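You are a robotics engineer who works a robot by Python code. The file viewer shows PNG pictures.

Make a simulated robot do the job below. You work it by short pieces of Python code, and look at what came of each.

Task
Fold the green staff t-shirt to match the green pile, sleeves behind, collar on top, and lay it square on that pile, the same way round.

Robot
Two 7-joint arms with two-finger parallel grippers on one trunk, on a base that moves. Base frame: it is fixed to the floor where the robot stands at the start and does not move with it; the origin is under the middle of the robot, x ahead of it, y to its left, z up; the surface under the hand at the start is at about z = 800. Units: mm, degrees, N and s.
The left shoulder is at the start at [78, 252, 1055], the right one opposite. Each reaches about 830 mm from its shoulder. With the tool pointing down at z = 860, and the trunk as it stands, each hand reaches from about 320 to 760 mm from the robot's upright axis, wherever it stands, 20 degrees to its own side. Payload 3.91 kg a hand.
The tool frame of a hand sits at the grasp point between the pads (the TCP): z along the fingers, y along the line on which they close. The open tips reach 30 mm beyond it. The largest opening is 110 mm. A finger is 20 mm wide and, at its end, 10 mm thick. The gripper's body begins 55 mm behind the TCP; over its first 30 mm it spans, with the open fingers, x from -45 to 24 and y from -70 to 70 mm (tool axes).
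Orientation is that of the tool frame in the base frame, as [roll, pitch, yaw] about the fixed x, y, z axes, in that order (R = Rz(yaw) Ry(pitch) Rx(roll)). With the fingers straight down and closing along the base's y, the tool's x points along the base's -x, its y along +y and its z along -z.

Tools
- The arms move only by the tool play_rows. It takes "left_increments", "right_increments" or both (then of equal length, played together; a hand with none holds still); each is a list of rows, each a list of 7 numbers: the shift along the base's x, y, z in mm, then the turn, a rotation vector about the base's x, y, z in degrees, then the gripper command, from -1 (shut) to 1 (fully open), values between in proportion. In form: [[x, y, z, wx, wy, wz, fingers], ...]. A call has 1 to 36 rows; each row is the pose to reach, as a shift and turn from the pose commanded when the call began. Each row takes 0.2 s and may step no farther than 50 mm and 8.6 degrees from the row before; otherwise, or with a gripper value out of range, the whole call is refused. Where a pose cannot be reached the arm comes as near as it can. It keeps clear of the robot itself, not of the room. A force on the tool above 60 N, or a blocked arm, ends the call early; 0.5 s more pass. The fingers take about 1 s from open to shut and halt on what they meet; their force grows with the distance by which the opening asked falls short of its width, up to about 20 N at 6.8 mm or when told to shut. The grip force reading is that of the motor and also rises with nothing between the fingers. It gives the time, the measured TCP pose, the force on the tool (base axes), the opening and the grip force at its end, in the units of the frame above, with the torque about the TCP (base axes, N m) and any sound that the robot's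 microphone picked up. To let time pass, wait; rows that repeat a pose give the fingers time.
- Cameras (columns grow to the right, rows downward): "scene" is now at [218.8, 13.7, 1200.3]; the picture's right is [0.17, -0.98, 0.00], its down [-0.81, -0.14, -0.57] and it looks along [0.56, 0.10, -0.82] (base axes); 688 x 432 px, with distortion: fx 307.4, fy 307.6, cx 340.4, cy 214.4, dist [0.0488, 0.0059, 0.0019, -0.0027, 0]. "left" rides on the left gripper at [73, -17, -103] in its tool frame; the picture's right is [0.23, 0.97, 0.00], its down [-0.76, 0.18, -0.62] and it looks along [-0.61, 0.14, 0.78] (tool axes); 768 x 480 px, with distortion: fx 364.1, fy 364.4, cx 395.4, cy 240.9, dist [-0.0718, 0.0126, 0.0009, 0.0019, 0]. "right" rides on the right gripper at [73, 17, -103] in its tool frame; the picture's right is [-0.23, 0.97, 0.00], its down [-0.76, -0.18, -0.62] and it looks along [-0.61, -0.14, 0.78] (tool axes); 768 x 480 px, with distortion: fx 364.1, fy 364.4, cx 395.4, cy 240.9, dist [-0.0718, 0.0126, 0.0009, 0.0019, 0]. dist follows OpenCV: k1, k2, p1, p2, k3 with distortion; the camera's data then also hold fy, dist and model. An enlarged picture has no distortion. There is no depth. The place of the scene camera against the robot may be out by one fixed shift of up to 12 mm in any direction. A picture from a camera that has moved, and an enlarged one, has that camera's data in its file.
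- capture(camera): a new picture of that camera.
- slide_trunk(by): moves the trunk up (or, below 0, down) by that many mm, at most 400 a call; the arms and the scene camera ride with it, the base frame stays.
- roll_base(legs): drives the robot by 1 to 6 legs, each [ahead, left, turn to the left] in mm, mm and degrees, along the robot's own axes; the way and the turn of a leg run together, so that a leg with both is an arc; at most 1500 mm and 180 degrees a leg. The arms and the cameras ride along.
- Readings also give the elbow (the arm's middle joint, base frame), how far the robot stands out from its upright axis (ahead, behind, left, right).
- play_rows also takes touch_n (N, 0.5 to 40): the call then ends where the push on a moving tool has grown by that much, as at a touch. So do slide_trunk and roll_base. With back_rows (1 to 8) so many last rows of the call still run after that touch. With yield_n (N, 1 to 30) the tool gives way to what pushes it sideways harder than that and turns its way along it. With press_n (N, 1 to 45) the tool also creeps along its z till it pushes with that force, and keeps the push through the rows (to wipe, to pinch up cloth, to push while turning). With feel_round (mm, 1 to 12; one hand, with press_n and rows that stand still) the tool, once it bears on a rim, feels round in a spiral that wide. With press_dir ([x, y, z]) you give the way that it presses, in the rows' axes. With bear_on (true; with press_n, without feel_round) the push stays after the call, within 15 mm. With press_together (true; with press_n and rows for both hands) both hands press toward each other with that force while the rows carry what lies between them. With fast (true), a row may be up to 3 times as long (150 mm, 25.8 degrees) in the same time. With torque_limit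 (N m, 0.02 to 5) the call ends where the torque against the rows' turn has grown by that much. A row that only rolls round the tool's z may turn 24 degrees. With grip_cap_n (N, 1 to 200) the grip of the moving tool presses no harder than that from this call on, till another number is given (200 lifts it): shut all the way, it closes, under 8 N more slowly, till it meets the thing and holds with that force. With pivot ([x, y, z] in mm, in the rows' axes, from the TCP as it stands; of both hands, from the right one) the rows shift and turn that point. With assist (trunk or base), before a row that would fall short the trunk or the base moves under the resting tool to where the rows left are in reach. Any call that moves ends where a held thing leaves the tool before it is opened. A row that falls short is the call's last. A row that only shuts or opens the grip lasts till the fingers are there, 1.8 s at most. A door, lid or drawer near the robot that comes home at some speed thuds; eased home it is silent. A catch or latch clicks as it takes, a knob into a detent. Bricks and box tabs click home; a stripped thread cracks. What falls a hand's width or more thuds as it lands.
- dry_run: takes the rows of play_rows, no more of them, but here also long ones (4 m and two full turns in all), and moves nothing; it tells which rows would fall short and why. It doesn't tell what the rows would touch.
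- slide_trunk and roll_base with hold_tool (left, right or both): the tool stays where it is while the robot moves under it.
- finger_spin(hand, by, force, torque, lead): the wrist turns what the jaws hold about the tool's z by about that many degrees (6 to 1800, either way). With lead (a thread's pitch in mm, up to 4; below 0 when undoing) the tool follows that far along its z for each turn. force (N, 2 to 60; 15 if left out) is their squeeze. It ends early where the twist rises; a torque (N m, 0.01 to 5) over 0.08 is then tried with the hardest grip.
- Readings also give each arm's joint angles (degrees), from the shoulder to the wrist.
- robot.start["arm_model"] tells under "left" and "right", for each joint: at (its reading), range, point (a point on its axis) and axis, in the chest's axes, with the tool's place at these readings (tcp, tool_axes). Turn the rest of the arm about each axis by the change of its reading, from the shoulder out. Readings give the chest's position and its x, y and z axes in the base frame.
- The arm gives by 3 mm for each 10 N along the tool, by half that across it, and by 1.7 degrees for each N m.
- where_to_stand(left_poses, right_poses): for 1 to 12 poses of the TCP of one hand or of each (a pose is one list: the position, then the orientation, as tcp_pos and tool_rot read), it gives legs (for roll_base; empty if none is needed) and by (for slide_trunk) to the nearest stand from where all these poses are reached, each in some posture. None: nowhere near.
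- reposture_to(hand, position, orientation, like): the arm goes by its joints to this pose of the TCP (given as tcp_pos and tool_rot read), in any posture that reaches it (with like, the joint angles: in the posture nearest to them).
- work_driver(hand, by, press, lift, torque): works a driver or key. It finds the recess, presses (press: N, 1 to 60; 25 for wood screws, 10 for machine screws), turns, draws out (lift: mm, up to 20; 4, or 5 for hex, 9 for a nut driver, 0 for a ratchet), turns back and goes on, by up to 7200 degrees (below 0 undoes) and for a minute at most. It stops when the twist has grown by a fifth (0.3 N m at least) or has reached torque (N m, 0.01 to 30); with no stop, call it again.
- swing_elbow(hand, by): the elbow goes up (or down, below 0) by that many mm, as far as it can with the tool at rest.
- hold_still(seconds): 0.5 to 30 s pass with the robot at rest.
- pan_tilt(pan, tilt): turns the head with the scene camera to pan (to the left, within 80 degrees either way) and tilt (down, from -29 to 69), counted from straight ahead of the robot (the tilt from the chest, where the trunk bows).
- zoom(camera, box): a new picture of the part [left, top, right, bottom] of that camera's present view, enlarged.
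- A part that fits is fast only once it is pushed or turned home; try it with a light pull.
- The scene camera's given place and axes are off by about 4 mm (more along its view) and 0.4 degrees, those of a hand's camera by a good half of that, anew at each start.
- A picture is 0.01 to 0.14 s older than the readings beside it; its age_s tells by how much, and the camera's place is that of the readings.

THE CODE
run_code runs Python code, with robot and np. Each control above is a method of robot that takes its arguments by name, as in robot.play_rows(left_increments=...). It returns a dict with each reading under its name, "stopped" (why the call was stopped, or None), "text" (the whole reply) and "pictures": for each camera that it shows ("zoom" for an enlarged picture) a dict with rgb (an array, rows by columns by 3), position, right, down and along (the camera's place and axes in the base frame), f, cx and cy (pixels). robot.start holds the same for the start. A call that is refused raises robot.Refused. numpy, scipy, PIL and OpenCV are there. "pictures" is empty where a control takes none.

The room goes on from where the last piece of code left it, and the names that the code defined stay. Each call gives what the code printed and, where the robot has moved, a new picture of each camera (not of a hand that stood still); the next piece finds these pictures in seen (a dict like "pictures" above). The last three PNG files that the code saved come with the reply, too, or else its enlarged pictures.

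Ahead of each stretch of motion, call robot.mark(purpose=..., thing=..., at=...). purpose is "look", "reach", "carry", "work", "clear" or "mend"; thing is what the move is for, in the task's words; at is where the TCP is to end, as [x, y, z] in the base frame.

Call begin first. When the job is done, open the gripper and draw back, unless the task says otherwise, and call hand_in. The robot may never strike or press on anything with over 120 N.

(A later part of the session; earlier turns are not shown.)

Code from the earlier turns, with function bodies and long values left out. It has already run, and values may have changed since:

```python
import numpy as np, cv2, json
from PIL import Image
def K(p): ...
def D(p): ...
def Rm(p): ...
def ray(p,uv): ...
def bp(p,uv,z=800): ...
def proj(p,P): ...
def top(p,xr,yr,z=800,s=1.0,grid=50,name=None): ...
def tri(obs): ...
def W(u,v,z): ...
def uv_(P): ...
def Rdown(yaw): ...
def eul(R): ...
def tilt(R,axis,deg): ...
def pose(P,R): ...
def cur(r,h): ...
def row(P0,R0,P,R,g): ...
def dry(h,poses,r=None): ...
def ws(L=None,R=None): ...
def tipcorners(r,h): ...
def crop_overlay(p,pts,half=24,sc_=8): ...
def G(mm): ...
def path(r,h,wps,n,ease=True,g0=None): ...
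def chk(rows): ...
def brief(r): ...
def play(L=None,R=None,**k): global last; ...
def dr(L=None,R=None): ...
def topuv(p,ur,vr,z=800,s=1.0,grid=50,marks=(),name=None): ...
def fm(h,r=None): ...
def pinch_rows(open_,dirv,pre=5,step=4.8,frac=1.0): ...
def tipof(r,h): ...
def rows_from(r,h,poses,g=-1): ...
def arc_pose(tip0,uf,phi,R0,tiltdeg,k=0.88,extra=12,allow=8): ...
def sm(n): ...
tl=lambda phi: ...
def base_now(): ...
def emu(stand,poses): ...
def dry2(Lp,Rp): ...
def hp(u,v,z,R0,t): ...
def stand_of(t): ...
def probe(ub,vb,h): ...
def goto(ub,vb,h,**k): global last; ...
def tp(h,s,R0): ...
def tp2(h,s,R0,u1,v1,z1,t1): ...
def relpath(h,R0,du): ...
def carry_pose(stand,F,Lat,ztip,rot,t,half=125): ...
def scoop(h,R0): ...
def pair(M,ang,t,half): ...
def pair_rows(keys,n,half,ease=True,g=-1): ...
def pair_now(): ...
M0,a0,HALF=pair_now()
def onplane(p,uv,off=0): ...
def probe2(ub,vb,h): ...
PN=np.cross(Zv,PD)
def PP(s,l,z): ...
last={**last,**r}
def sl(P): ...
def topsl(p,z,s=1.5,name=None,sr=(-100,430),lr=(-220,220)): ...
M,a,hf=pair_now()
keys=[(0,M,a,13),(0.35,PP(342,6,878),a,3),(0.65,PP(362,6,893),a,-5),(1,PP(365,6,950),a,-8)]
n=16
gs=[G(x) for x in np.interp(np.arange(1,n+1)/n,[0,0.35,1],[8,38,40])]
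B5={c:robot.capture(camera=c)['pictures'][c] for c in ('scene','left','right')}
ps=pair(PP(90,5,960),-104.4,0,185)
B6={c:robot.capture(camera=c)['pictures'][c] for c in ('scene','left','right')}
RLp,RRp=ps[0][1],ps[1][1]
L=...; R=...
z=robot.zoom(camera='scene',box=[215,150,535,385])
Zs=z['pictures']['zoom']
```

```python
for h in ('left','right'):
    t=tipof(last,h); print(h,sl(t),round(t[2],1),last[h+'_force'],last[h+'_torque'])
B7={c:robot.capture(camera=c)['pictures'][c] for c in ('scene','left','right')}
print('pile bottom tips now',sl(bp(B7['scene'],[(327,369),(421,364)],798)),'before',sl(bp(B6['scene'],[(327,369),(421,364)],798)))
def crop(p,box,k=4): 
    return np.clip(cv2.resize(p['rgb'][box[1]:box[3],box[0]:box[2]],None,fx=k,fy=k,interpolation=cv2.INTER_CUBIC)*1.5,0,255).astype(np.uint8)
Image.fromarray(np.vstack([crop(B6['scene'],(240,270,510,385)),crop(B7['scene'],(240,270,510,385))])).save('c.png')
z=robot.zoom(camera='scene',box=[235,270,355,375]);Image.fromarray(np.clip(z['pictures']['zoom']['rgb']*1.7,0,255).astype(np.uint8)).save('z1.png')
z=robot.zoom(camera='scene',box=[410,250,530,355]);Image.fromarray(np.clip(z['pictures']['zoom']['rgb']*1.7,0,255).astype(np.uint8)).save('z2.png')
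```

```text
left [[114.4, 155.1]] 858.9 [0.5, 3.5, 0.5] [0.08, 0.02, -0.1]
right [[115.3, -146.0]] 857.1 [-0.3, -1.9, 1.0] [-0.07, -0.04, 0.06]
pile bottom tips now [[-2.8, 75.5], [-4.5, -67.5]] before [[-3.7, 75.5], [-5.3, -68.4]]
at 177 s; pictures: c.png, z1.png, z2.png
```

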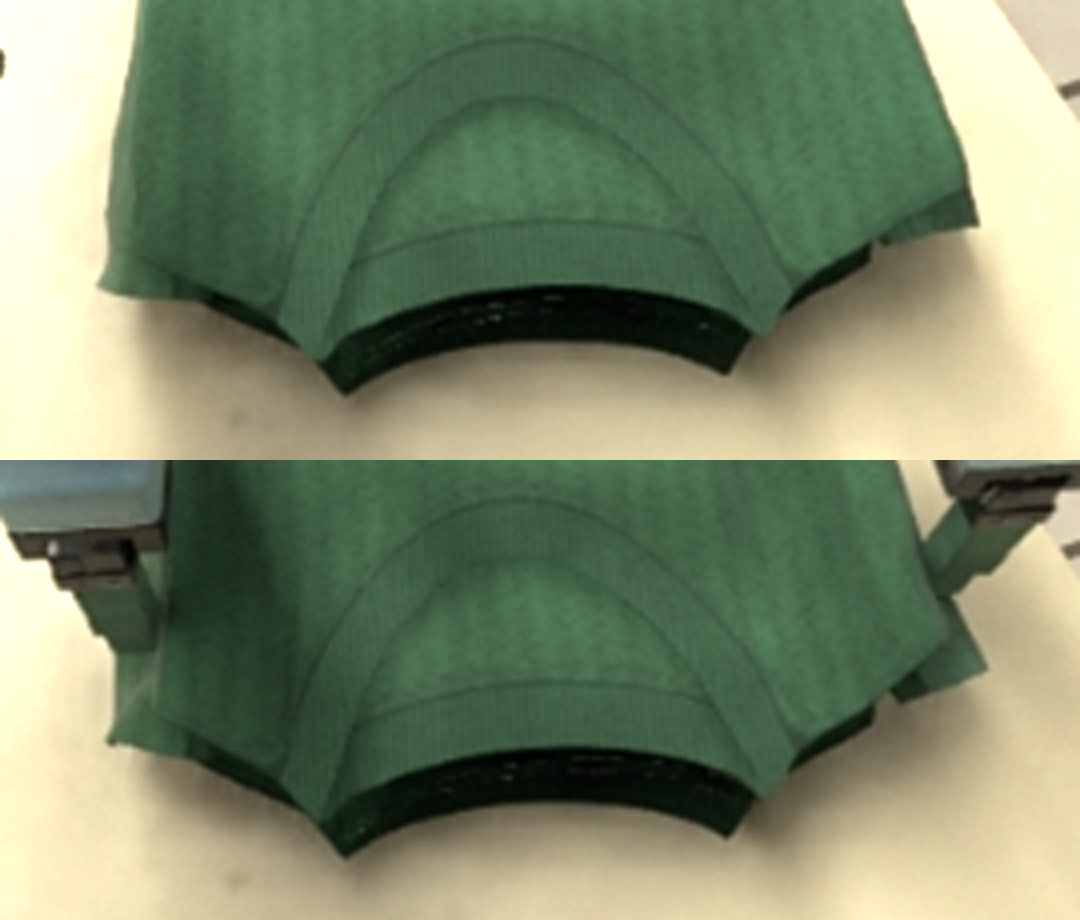

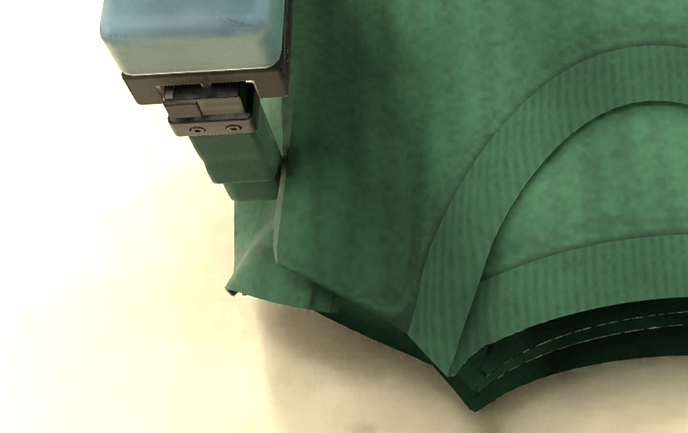

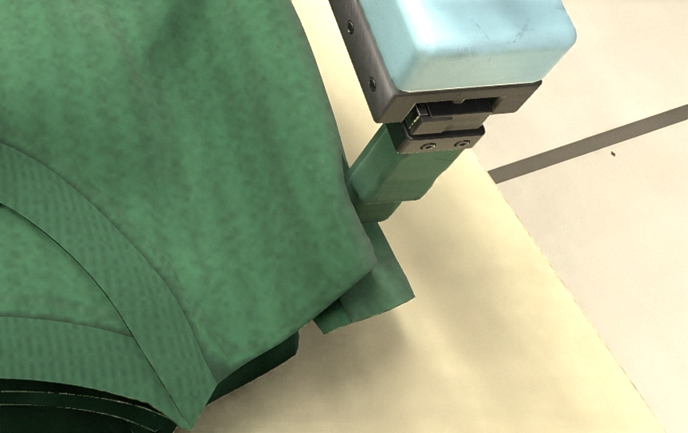

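```python
robot.mark(purpose="mend",thing="folded green t-shirt, sides that overhang the pile",at=PP(115,115,892).round().tolist())
L=path(last,'left',[(0.45,PP(115,153.5,896),RLp,90),(1,PP(115,141,897),RLp,90)],7,ease=False,g0=90)
R=path(last,'right',[(0.45,PP(115,-144.5,893.5),RRp,90),(1,PP(115,-132,894.5),RRp,90)],7,ease=False,g0=90)
r=play(L,R,touch_n=7)
if r['stopped'] is None:
    still=[[0,0,0,0,0,0,G(90)]]*4
    r=play(still,still,press_n=2.5)
for h in ('left','right'):
    t=tipof(last,h); print(h,sl(t),round(t[2],1),last[h+'_force'],last[h+'_torque'])
z=robot.zoom(camera='scene',box=[215,150,535,385]);Zs=z['pictures']['zoom'];Image.fromarray(np.clip(Zs['rgb']*1.4,0,255).astype(np.uint8)).save('z1.png')
```

```text
t 179.2 stopped None base [332.6, -598.4, -7.9]
left uvz [ 639.2 -680.6] 896.6 rot [180.0, -0.3, -94.1] F [-0.1, 0.3, -0.1] gap 90.3 gf 0.1 q [116.7, 29.5, -104.1, 116.2, -94.6, 77.2, 1.0]
right uvz [ 571. -945.] 894.3 rot [-180.0, -0.5, 85.3] F [-0.4, -0.4, 0.2] gap 89.9 gf 0.0 q [120.5, 43.3, -109.4, 118.5, -93.9, 73.9, -18.2]
>> ["left joints allow a turn about the tool's z of: [170.0, -170.0]", "right joints allow a turn about the tool's z of: [190.0, -150.0]"]
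t 180.6 stopped None base [332.6, -598.4, -7.9]
left uvz [ 638.9 -680.5] 893.5 rot [180.0, -0.3, -94.1] F [0.0, -0.1, 0.7] gap 90.3 gf 0.0 q [116.4, 29.5, -104.3, 116.2, -95.1, 77.0, 0.9]
right uvz [ 571.  -945.1] 891.6 rot [-179.9, -0.5, 85.3] F [-0.5, -0.7, 1.3] gap 89.9 gf 0.1 q [120.2, 43.3, -109.5, 118.4, -94.2, 73.7, -18.2]
>> ["left joints allow a turn about the tool's z of: [170.0, -170.0]", "right joints allow a turn about the tool's z of: [190.0, -150.0]"]
left [[115.1, 140.4]] 863.5 [0.0, -0.1, 0.7] [0.03, 0.0, -0.01]
right [[115.0, -132.4]] 861.6 [-0.5, -0.7, 1.3] [-0.04, -0.05, -0.02]
at 181 s; pictures: scene, right, left, z1.png
```

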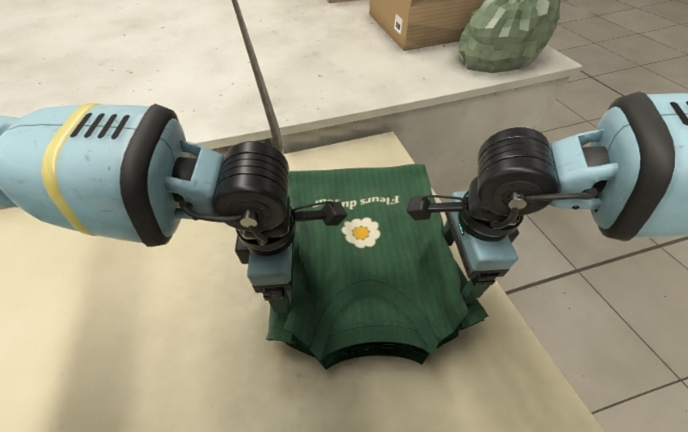

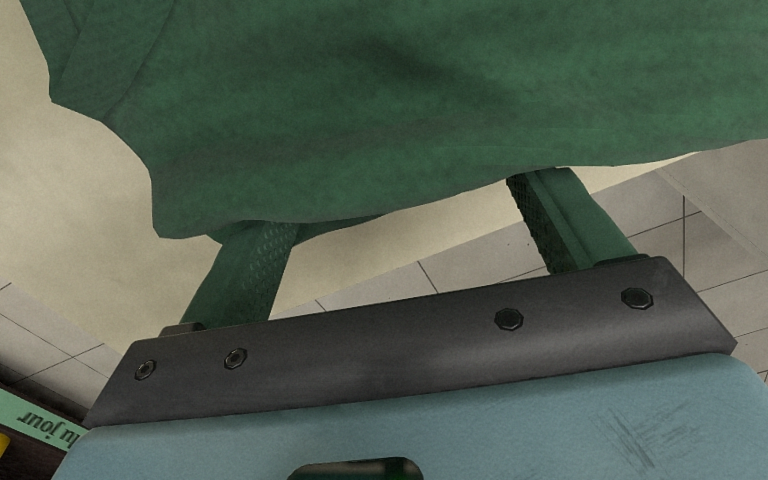

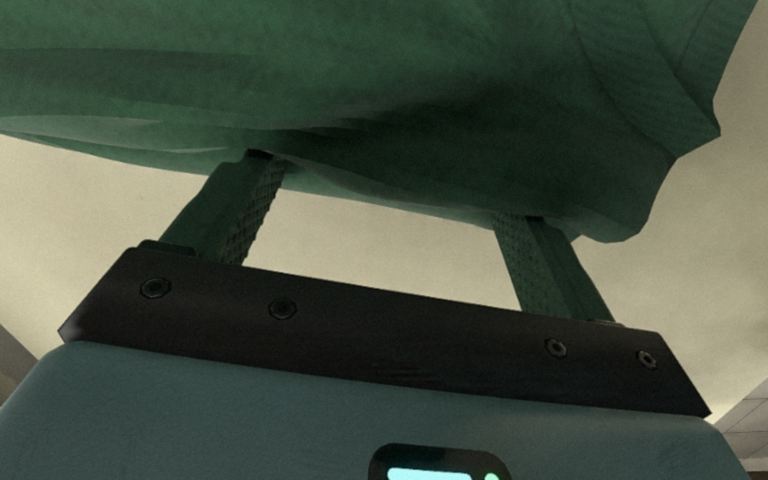

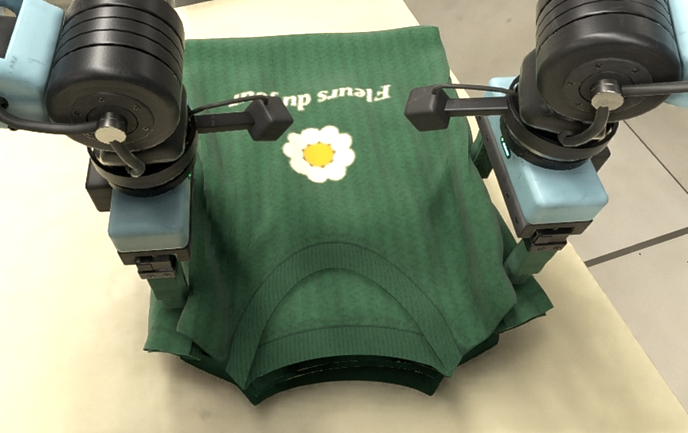

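```python
n=10
d=[0,0]+list(np.linspace(0,24,n+1)[1:])
L=[list(np.round(-PN*x,2))+[0,0,0,G(90)] for x in d]
R=[list(np.round(PN*x,2))+[0,0,0,G(90)] for x in d]
r=play(L,R,press_n=2)
for h in ('left','right'):
    t=tipof(last,h); print(h,sl(t),round(t[2],1),last[h+'_force'],last[h+'_torque'])
z=robot.zoom(camera='scene',box=[215,150,535,385]);Zs=z['pictures']['zoom'];Image.fromarray(np.clip(Zs['rgb']*1.4,0,255).astype(np.uint8)).save('z1.png')
B8={c:robot.capture(camera=c)['pictures'][c] for c in ('scene','left','right')}
Image.fromarray(np.hstack([topsl(B8['left'],858,s=1.4),topsl(B8['right'],858,s=1.4)])).save('t1.png')
```

```text
t 184.7 stopped None base [332.6, -598.3, -7.9]
left uvz [ 632.6 -703.9] 892.5 rot [-179.8, -0.5, -94.3] F [0.4, 2.2, 2.7] gap 90.1 gf 0.0 q [115.7, 25.4, -103.5, 113.7, -95.1, 77.2, 2.4]
right uvz [ 577.2 -921.3] 891.2 rot [-179.9, -0.4, 85.4] F [-0.6, -2.1, 2.2] gap 89.9 gf 0.1 q [119.4, 39.2, -108.6, 117.5, -94.2, 74.0, -15.0]
>> ["left joints allow a turn about the tool's z of: [170.0, -170.0]", "right joints allow a turn about the tool's z of: [190.0, -150.0]"]
left [[114.9, 116.0]] 862.5 [0.4, 2.2, 2.7] [0.04, 0.04, -0.05]
right [[115.1, -107.9]] 861.2 [-0.6, -2.1, 2.2] [-0.07, -0.02, -0.01]
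at 187 s; pictures: scene, right, left, z1.png, t1.png
```

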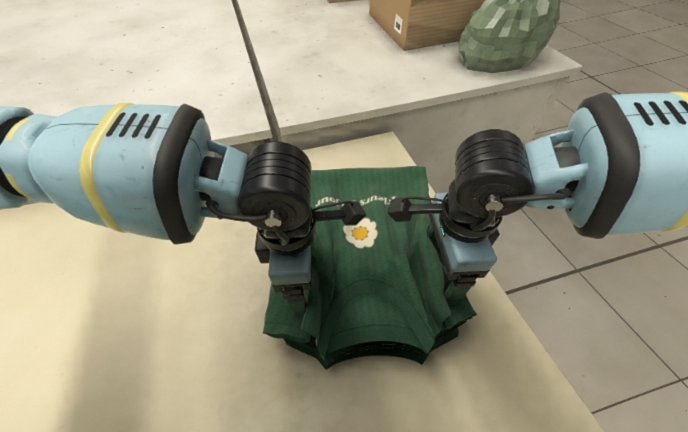

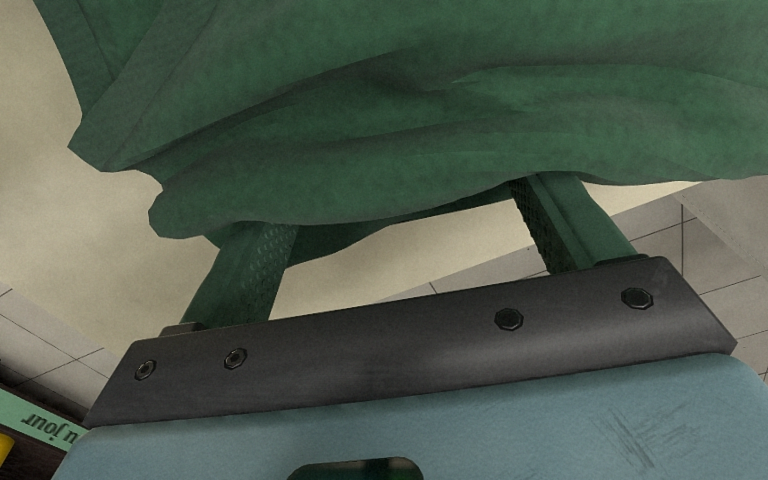

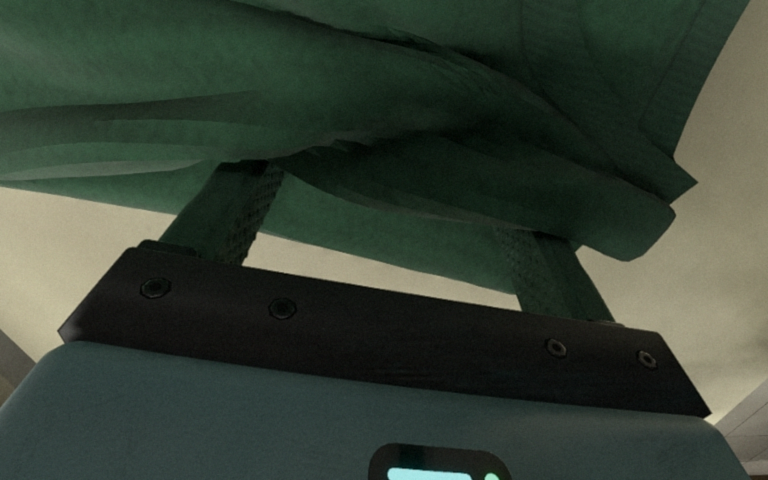

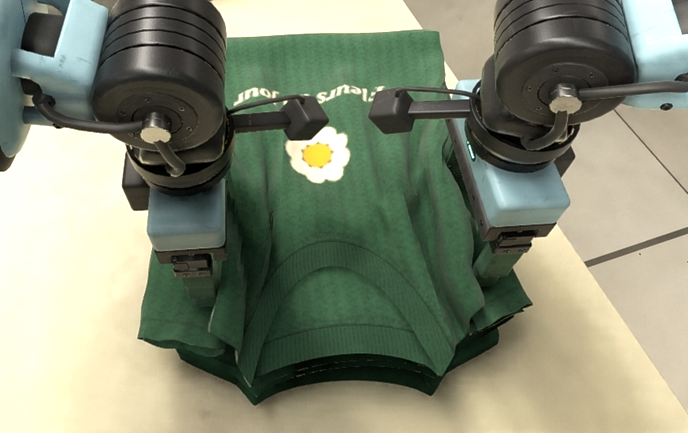

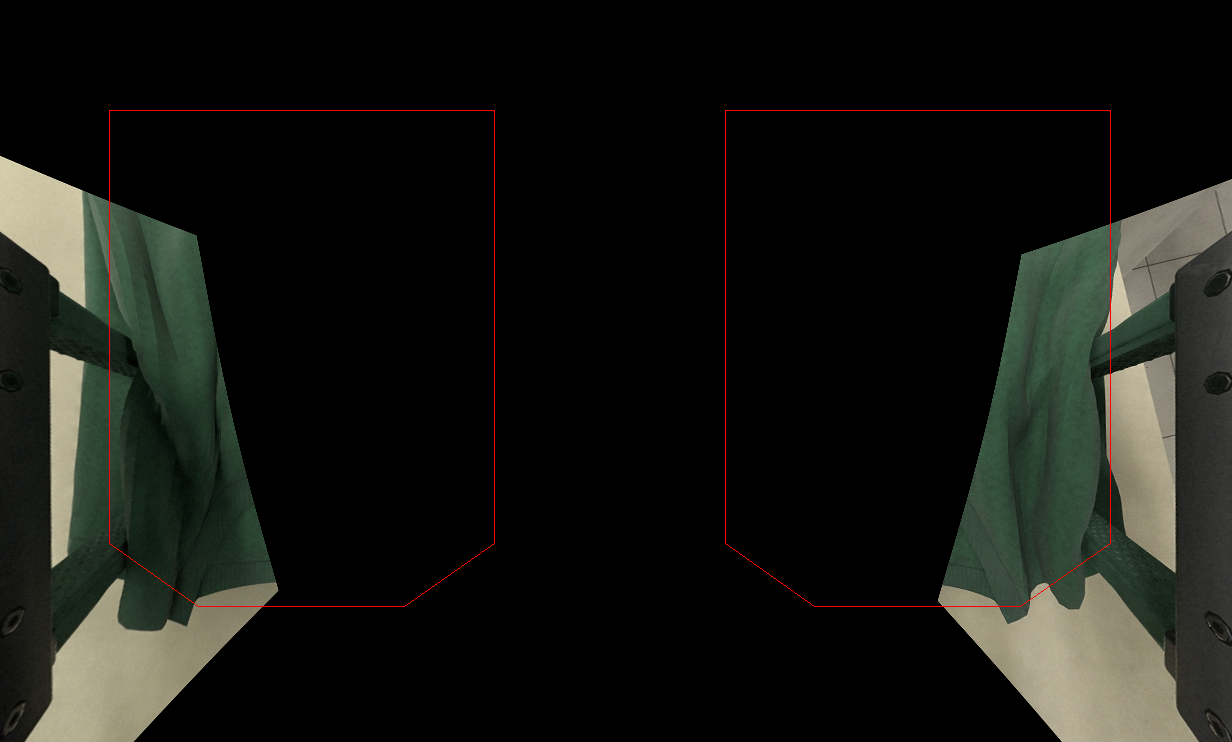

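```python
L=path(last,'left',[(0.25,PP(113,117,899),RLp,90),(0.8,PP(110,141,899),RLp,90),(1,PP(110,143,894),RLp,90)],9,ease=False,g0=90)
r=play(L)
for h in ('left','right'):
    t=tipof(last,h); print(h,sl(t),round(t[2],1),last[h+'_force'])
z=robot.zoom(camera='scene',box=[215,150,535,385]);Zs=z['pictures']['zoom'];Image.fromarray(np.clip(Zs['rgb']*1.4,0,255).astype(np.uint8)).save('z1.png')
z=robot.zoom(camera='scene',box=[235,265,365,375]);Image.fromarray(np.clip(z['pictures']['zoom']['rgb']*1.8,0,255).astype(np.uint8)).save('z2.png')
B8={c:robot.capture(camera=c)['pictures'][c] for c in ('scene','left','right')}
Image.fromarray(np.hstack([topsl(B8['left'],858,s=1.4),topsl(B8['scene'],858,s=1.4)])).save('t1.png')
```

```text
t 193.3 stopped None base [332.6, -598.4, -7.9]
left uvz [ 634.5 -676.8] 893.4 rot [-179.8, -0.1, -94.3] F [0.0, -0.4, 0.5] gap 90.3 gf 0.0 q [116.0, 29.9, -103.9, 117.5, -95.8, 77.6, 1.8]
right uvz [ 577.  -921.5] 891.2 rot [-179.9, -0.5, 85.3] F [-0.7, -1.6, 2.2] gap 89.9 gf 0.0 q [119.4, 39.3, -108.6, 117.5, -94.1, 74.0, -15.0]
>> ["left joints allow a turn about the tool's z of: [170.0, -170.0]"]
left [[110.0, 143.0]] 863.4 [0.0, -0.4, 0.5]
right [[115.0, -108.0]] 861.2 [-0.7, -1.6, 2.2]
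at 193 s; pictures: scene, left, z1.png, z2.png, t1.png
```

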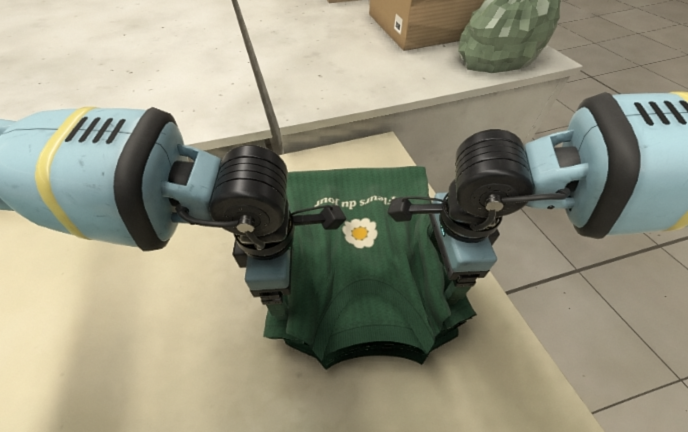

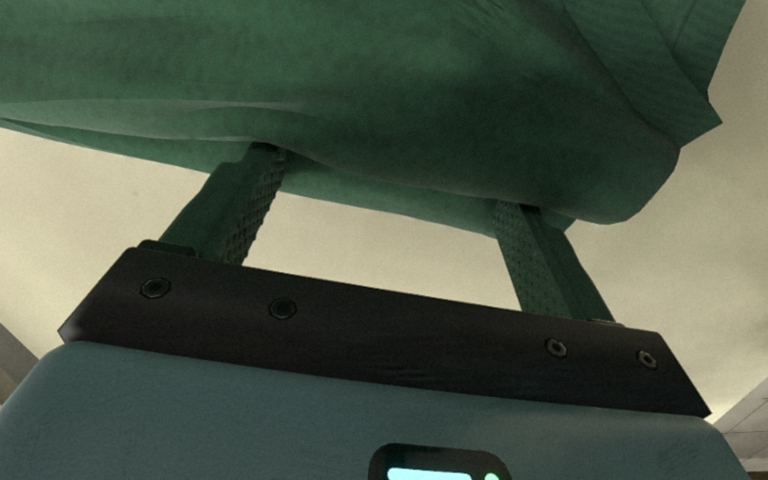

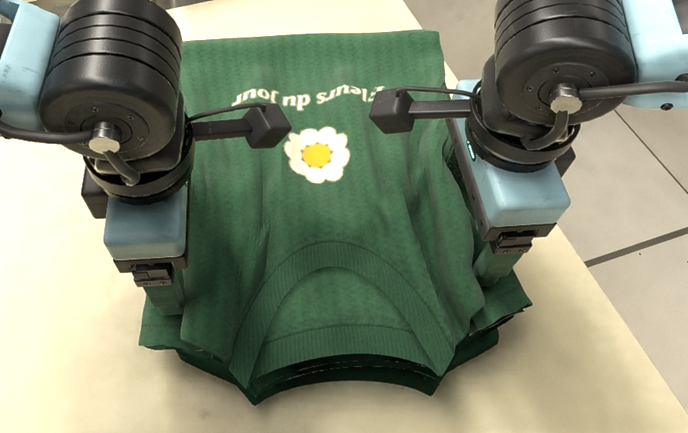

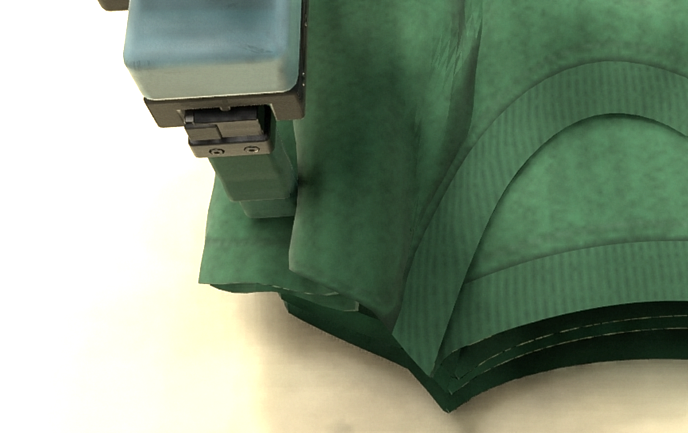

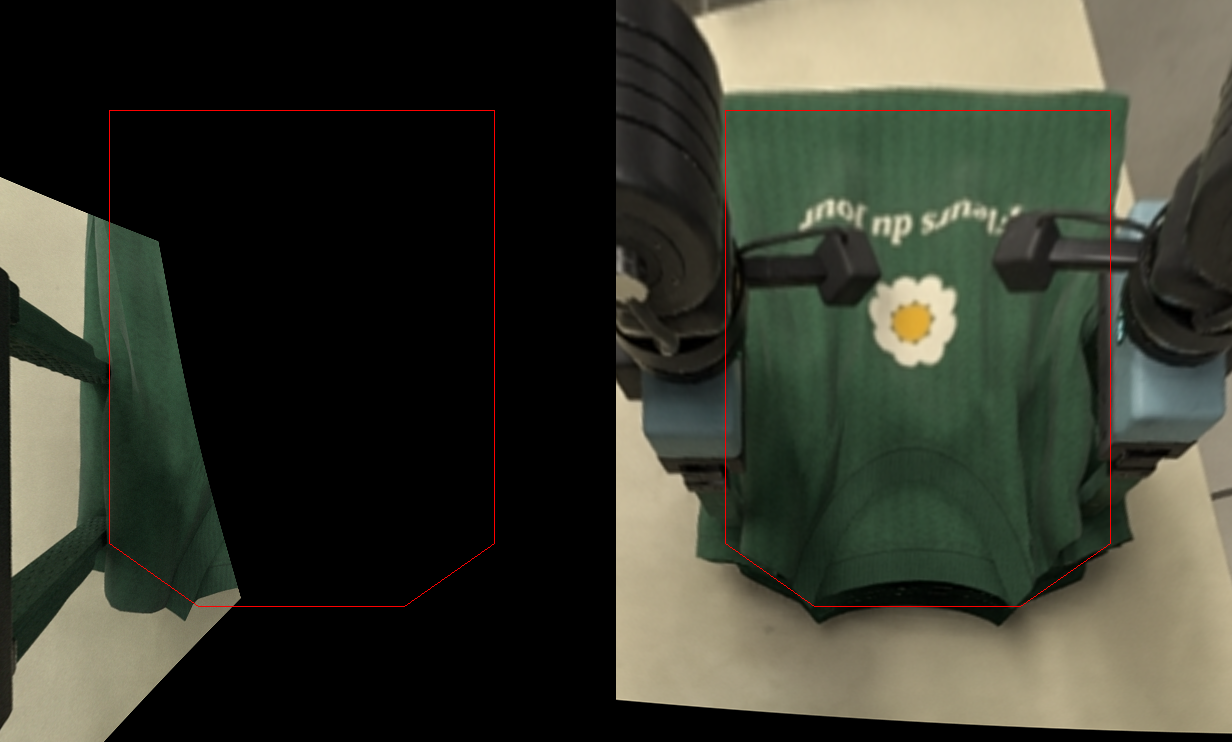

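```python
d=[0,0,0]+list(np.linspace(0,28,12)[1:])
L=[list(np.round(-PN*x,2))+[0,0,0,G(90)] for x in d]
r=play(L,press_n=2.5)
for h in ('left','right'):
    t=tipof(last,h); print(h,sl(t),round(t[2],1),last[h+'_force'])
z=robot.zoom(camera='scene',box=[215,150,535,385]);Zs=z['pictures']['zoom'];Image.fromarray(np.clip(Zs['rgb']*1.4,0,255).astype(np.uint8)).save('z1.png')
B8={c:robot.capture(camera=c)['pictures'][c] for c in ('scene','left','right')}
Image.fromarray(np.hstack([topsl(B8['left'],858,s=1.4),topsl(B8['scene'],858,s=1.4)])).save('t1.png')
```

```text
t 196.4 stopped None base [332.6, -598.3, -7.9]
left uvz [ 628.  -703.5] 892.5 rot [-179.8, 0.1, -94.4] F [0.2, 1.9, 2.5] gap 90.3 gf 0.1 q [115.2, 25.0, -103.0, 114.3, -95.5, 78.3, 3.3]
right uvz [ 577.  -921.5] 891.2 rot [-179.9, -0.4, 85.3] F [-0.6, -1.5, 2.4] gap 89.9 gf 0.1 q [119.4, 39.3, -108.6, 117.5, -94.2, 74.0, -15.0]
>> ["left joints allow a turn about the tool's z of: [170.0, -170.0]"]
left [[110.3, 115.6]] 862.5 [0.2, 1.9, 2.5]
right [[115.0, -108.1]] 861.2 [-0.6, -1.5, 2.4]
at 199 s; pictures: scene, left, z1.png, t1.png
```

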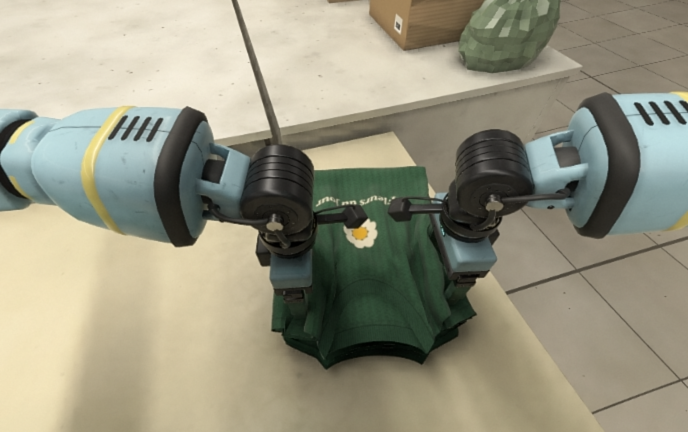

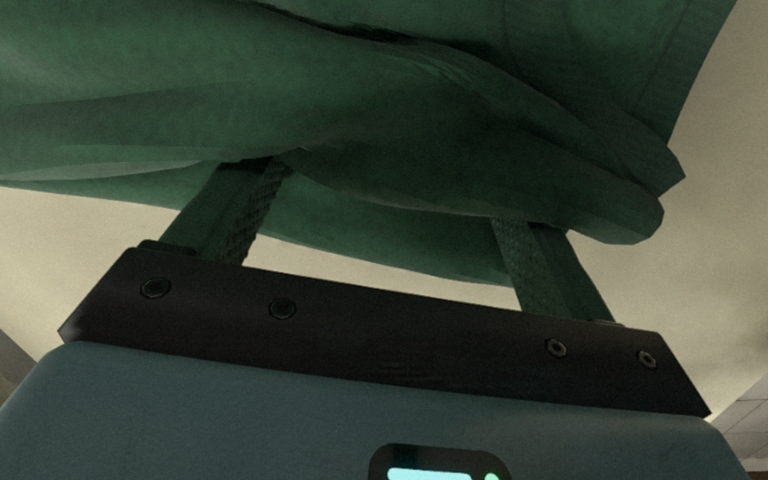

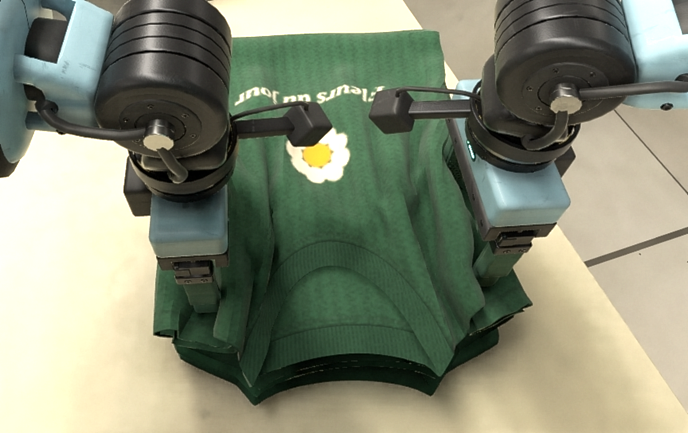

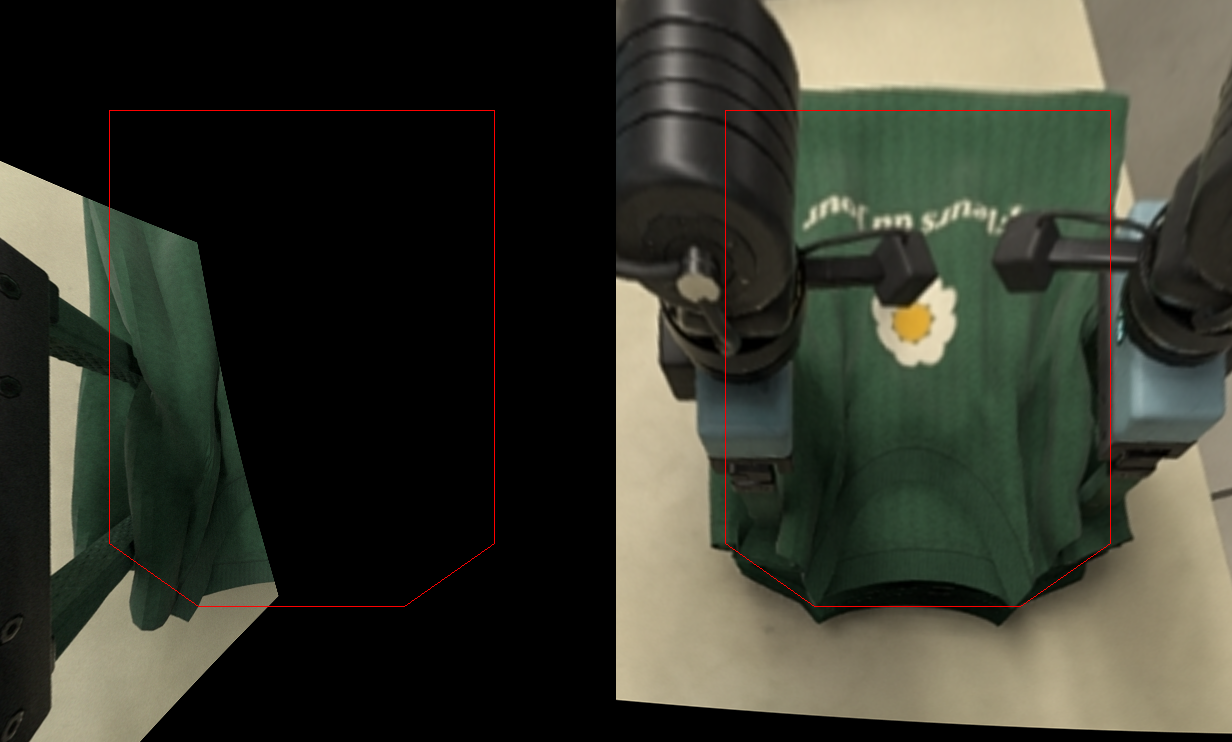

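```python
robot.mark(purpose="clear",thing="folded green t-shirt on the pile",at=PP(110,190,985).round().tolist())
L=path(last,'left',[(0.15,PP(110,117,901),RLp,90),(0.55,PP(110,152,917),RLp,90),(1,PP(110,188,985),RLp,90)],14,ease=False,g0=90)
R=path(last,'right',[(0.15,PP(115,-109,899),RRp,90),(0.55,PP(115,-144,915),RRp,90),(1,PP(115,-180,985),RRp,90)],14,ease=False,g0=90)
if dr(L,R): r=play(L,R)
z=robot.zoom(camera='scene',box=[215,150,535,385]);Zs=z['pictures']['zoom'];Image.fromarray(np.clip(Zs['rgb']*1.4,0,255).astype(np.uint8)).save('z1.png')
B9={c:robot.capture(camera=c)['pictures'][c] for c in ('scene','left','right')}
Image.fromarray(np.hstack([topsl(B9['left'],865,s=1.1),topsl(B9['scene'],872,s=1.1),topsl(B9['right'],865,s=1.1)])).save('t1.png')
```

```text
L step (np.float64(15.6), np.float64(0.1))
R step (np.float64(16.1), np.float64(0.2))
every row is in reach
t 203.0 stopped None base [332.5, -598.3, -7.9]
left uvz [ 645.5 -633.8] 984.8 rot [179.8, 0.0, -94.4] F [-0.2, 0.1, 0.0] gap 90.3 gf 0.0 q [125.4, 39.1, -97.4, 122.6, -83.6, 85.0, -3.7]
right uvz [ 558.5 -990.5] 984.6 rot [179.9, 0.1, 85.8] F [-0.6, 0.1, -0.3] gap 90.1 gf 0.0 q [130.3, 52.2, -104.1, 120.8, -83.2, 83.6, -26.6]
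>> ["left joints allow a turn about the tool's z of: [160.0, -190.0]", "right joints allow a turn about the tool's z of: [200.0, -140.0]"]
at 203 s; pictures: scene, right, left, z1.png, t1.png
```

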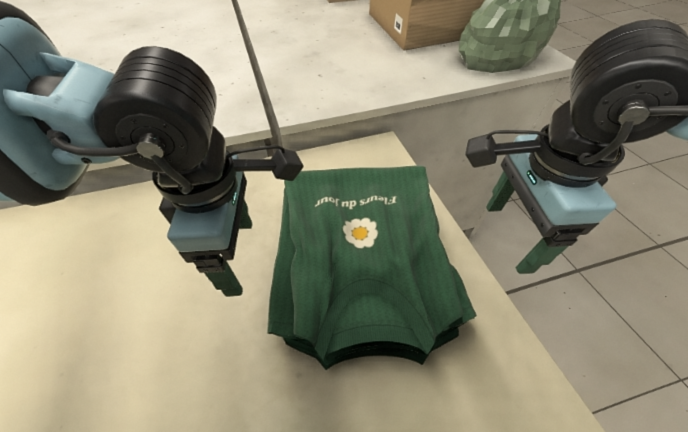

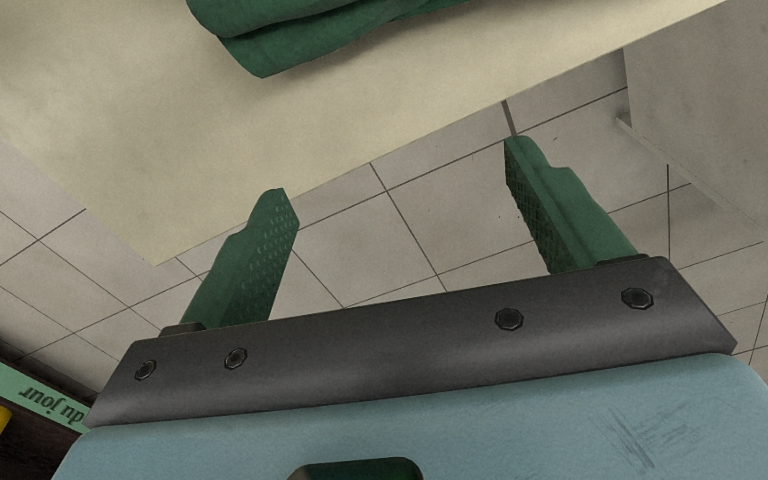

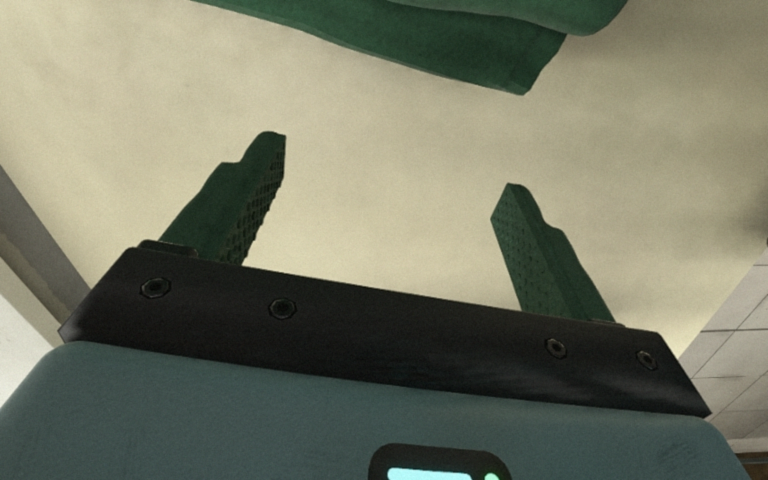

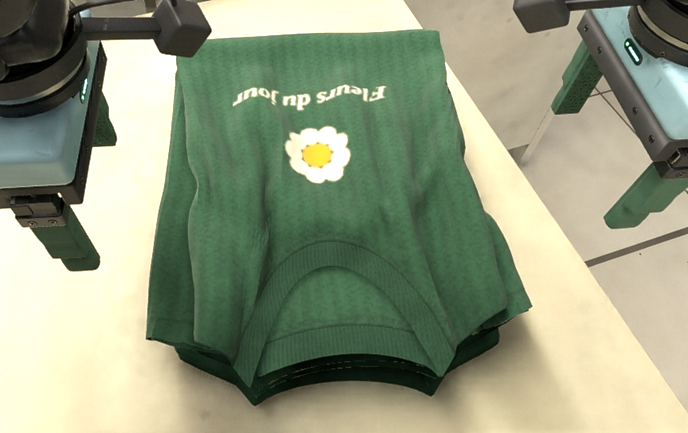

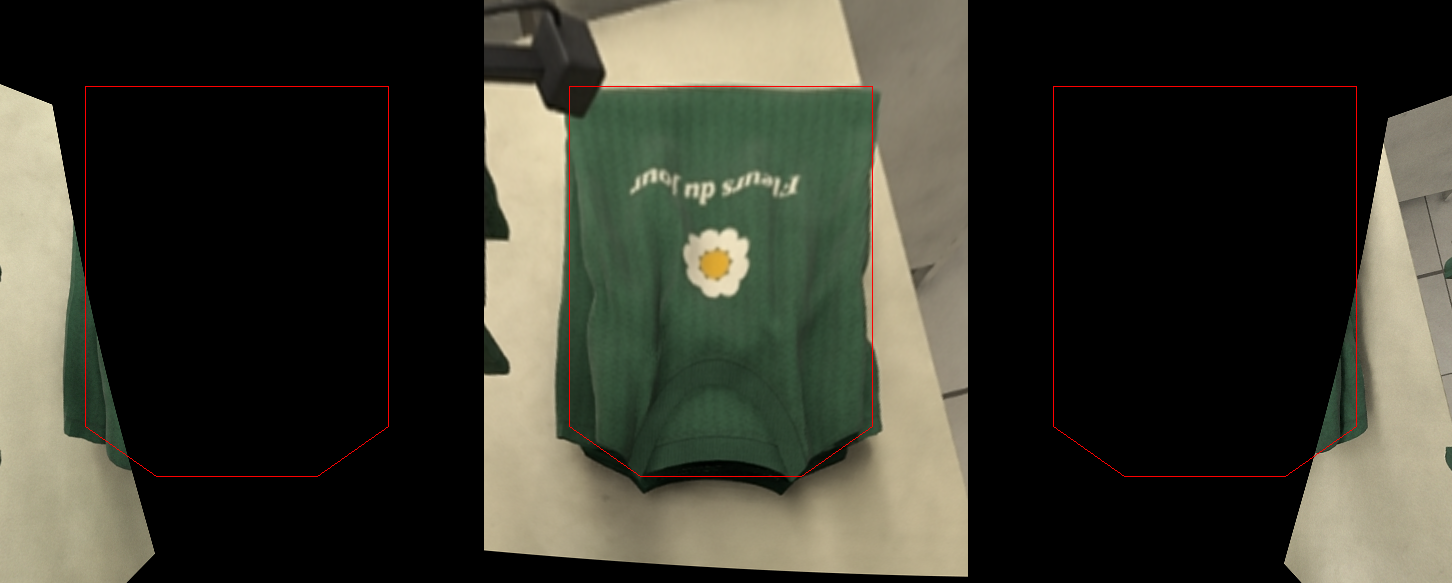

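```python
robot.mark(purpose="mend",thing="folded green t-shirt, ridges in the top layer",at=PP(125,150,930).round().tolist())
L=path(last,'left',[(0.3,PP(125,52,945),RLp,108),(0.42,PP(125,42,908),RLp,108),(0.85,PP(125,135,907),RLp,108),(1,PP(122,185,965),RLp,108)],28,ease=False,g0=90)
R=path(last,'right',[(0.25,PP(118,-200,985),RRp,100),(0.55,PP(120,-200,985),RRp,108),(1,PP(125,-62,950),RRp,108)],28,ease=False,g0=90)
if dr(L,R): r=play(L,R)
z=robot.zoom(camera='scene',box=[215,150,535,385]);Zs=z['pictures']['zoom'];Image.fromarray(np.clip(Zs['rgb']*1.4,0,255).astype(np.uint8)).save('z1.png')
```

```text
L step (np.float64(24.8), np.float64(0.0))
R step (np.float64(17.9), np.float64(0.0))
every row is in reach
t 209.0 stopped None base [332.5, -598.3, -7.9]
left uvz [ 656.7 -639.3] 964.9 rot [-179.9, -0.3, -94.4] F [-0.4, -0.1, 0.1] gap 107.3 gf 0.0 q [123.3, 38.3, -99.5, 120.4, -86.6, 82.7, -5.1]
right uvz [ 598.3 -878.6] 949.3 rot [180.0, 0.0, 85.7] F [-0.4, 0.1, -0.4] gap 107.1 gf 0.0 q [124.2, 31.9, -103.4, 114.3, -86.3, 79.0, -12.6]
>> ["left joints allow a turn about the tool's z of: [160.0, -180.0]", "right joints allow a turn about the tool's z of: [180.0, -160.0]"]
at 209 s; pictures: scene, right, left, z1.png
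```

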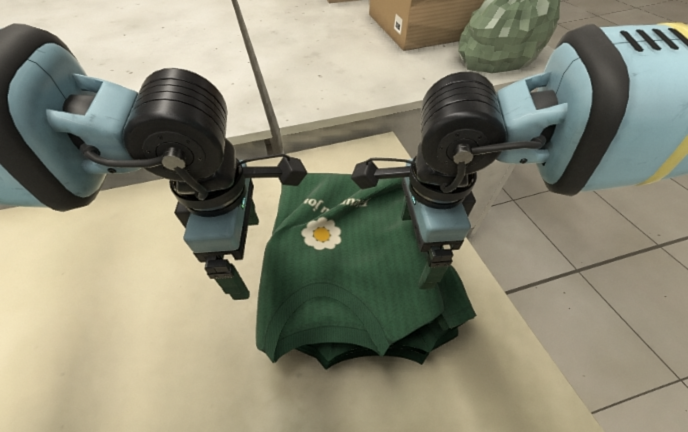

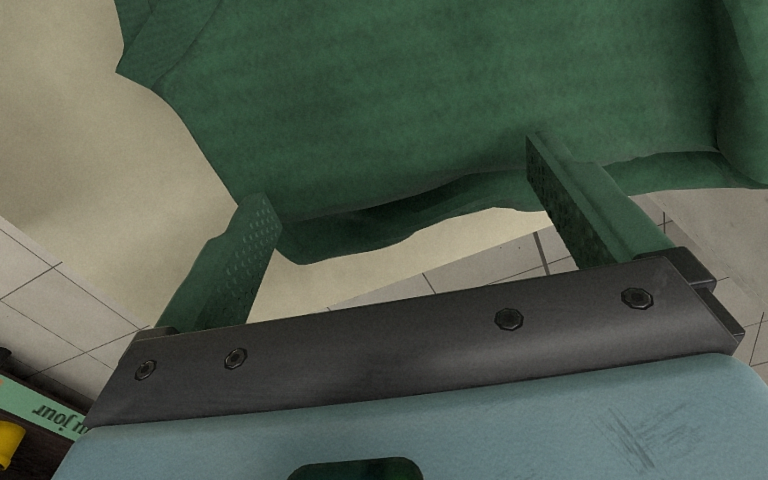

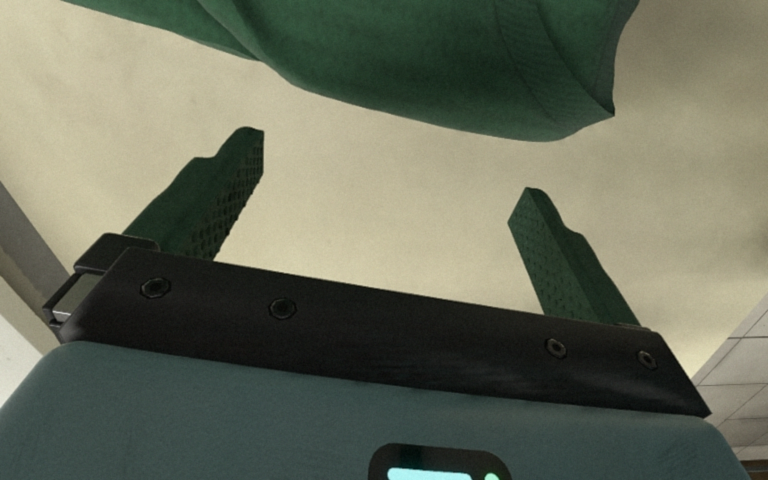

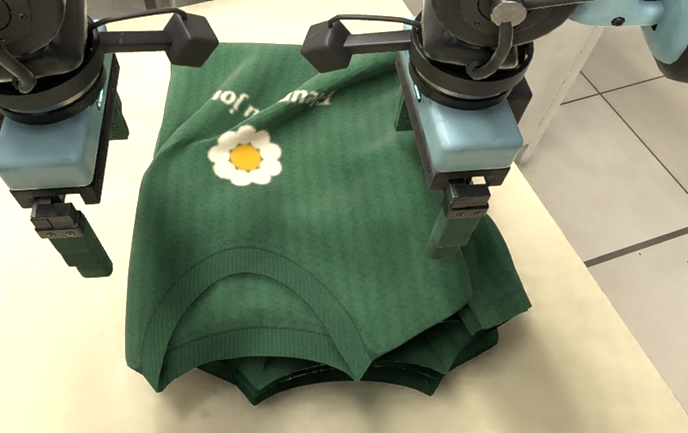

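```python
C0={c:robot.capture(camera=c)['pictures'][c] for c in ('scene','left','right')}
Image.fromarray(np.clip(np.hstack([topsl(C0['left'],865,s=1.1),topsl(C0['scene'],872,s=1.1),topsl(C0['right'],868,s=1.1)])*1.4,0,255).astype(np.uint8)).save('t1.png')
z=robot.zoom(camera='scene',box=[360,265,500,375]);Zs=z['pictures']['zoom'];Image.fromarray(np.clip(Zs['rgb']*1.9,0,255).astype(np.uint8)).save('z1.png')
z=robot.zoom(camera='right',box=[80,30,420,280]);Zt=z['pictures']['zoom'];Image.fromarray(np.clip(Zt['rgb']*1.6,0,255).astype(np.uint8)).save('z2.png')
X,e=tri([(C0['scene'],(383,356)),(C0['right'],(116,72))]);print('right collar tip',sl(X),X[2],e)
X,e=tri([(C0['scene'],(272,362)),(C0['left'],(613,116))]);print('left collar tip',sl(X),X[2],e)
X,e=tri([(C0['scene'],(475,316)),(C0['right'],(299,264))]);print('hem corner R',sl(X),X[2],e)
```

```text
right collar tip [[-5.6, -0.0]] 864.2 [2.4, 2.4]
left collar tip [[-2.1, 149.8]] 859.6 [2.9, 2.9]
hem corner R [[38.6, -140.7]] 866.2 [2.3, 2.3]
at 209 s; pictures: t1.png, z1.png, z2.png
```

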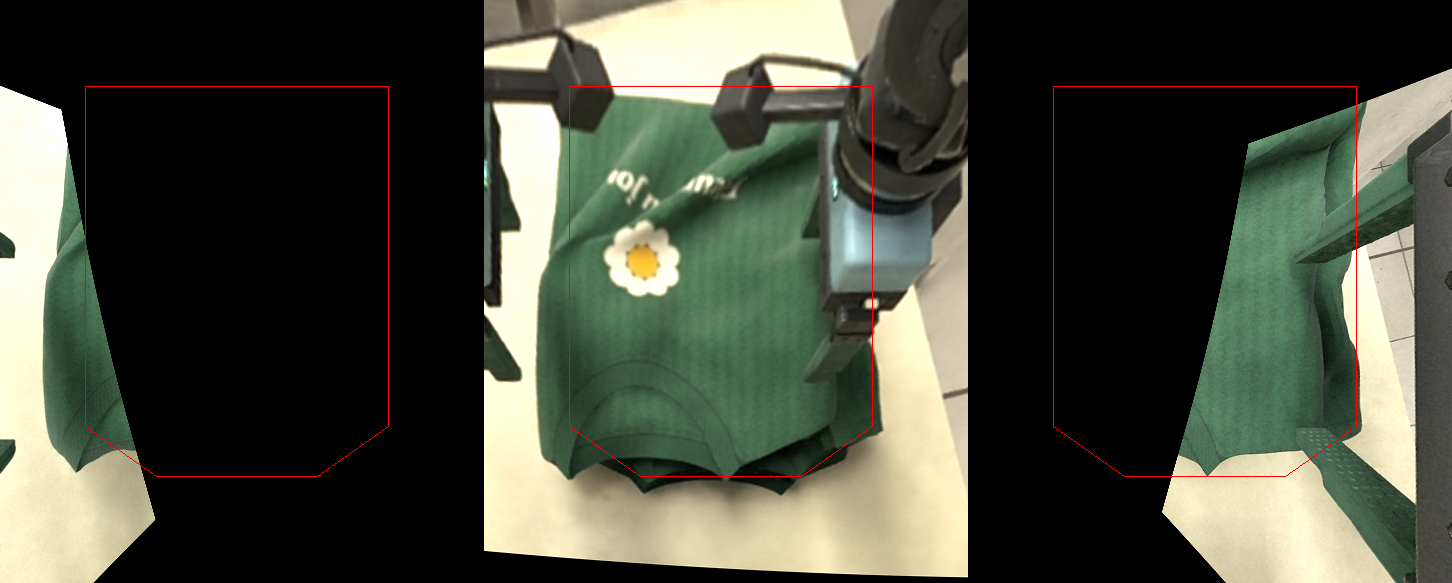

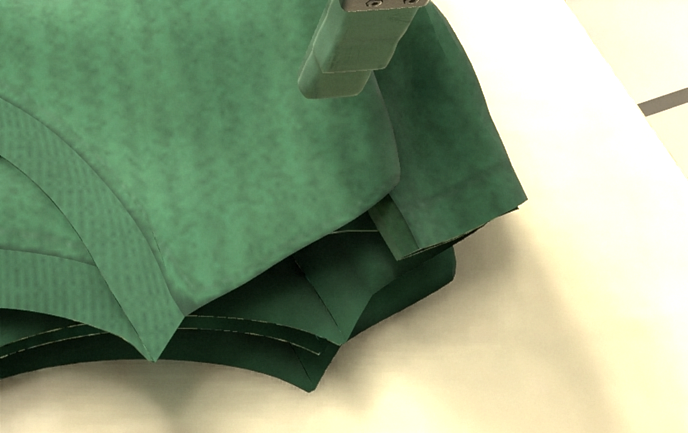

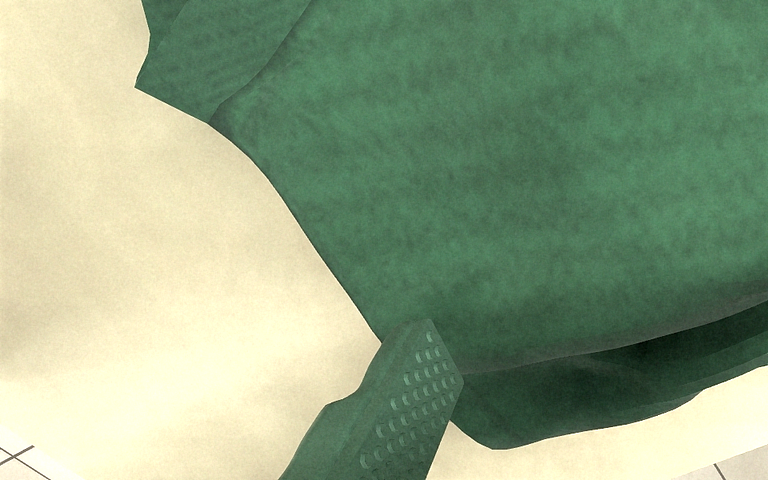

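```python
robot.mark(purpose="mend",thing="folded green t-shirt, top layer dragged to the left",at=PP(125,-72,903).round().tolist())
L=path(last,'left',[(1,PP(120,235,1000),RLp,108)],9,g0=108)
R=path(last,'right',[(0.6,PP(125,-8,938),RRp,108),(1,PP(125,-2,912),RRp,108)],9,g0=108)
if dr(L,R):
    r=play(L,R)
    d=[0]*5+list(np.linspace(0,30,9)[1:])
    R=[list(np.round(-PN*x,2))+[0,0,0,G(108)] for x in d]
    r=play(None,R,press_n=1)
t=tipof(last,'right'); print(sl(t),round(t[2],1),last['right_force'])
z=robot.zoom(camera='scene',box=[215,150,535,385]);Zs=z['pictures']['zoom'];Image.fromarray(np.clip(Zs['rgb']*1.4,0,255).astype(np.uint8)).save('z1.png')
C1={c:robot.capture(camera=c)['pictures'][c] for c in ('scene','left','right')}
Image.fromarray(np.clip(np.hstack([topsl(C1['scene'],868,s=1.3),topsl(C1['right'],868,s=1.3)])*1.4,0,255).astype(np.uint8)).save('t1.png')
```

```text
L step (np.float64(8.5), np.float64(0.0))
R step (np.float64(13.0), np.float64(0.0))
every row is in reach
t 211.3 stopped None base [332.6, -598.3, -7.9]
left uvz [ 666.9 -589.8] 999.4 rot [-179.8, 0.2, -94.3] F [-0.4, -0.4, 0.0] gap 107.3 gf 0.1 q [127.8, 47.2, -98.1, 123.8, -82.3, 86.5, -10.7]
right uvz [ 613.4 -821.6] 912.6 rot [-179.9, -0.1, 85.3] F [-0.5, 0.1, -0.2] gap 107.1 gf 0.0 q [120.3, 21.3, -105.0, 108.4, -89.3, 76.0, -6.8]
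>> ["left joints allow a turn about the tool's z of: [160.0, -180.0]", "right joints allow a turn about the tool's z of: [180.0, -160.0]"]
t 214.3 stopped None base [332.6, -598.4, -7.9]
left uvz [ 667.  -590.1] 999.2 rot [-179.9, 0.3, -94.3] F [-0.3, -0.3, 0.0] gap 107.3 gf 0.0 q [127.8, 47.2, -98.1, 123.7, -82.3, 86.5, -10.6]
right uvz [ 605.8 -850.7] 906.2 rot [-179.9, -0.1, 85.3] F [-0.4, 0.4, -0.1] gap 107.1 gf 0.1 q [120.0, 26.2, -105.9, 111.1, -90.7, 75.5, -9.0]
>> ["right joints allow a turn about the tool's z of: [180.0, -160.0]"]
[[125.3, -32.5]] 876.2 [-0.4, 0.4, -0.1]
at 214 s; pictures: scene, right, left, z1.png, t1.png
```

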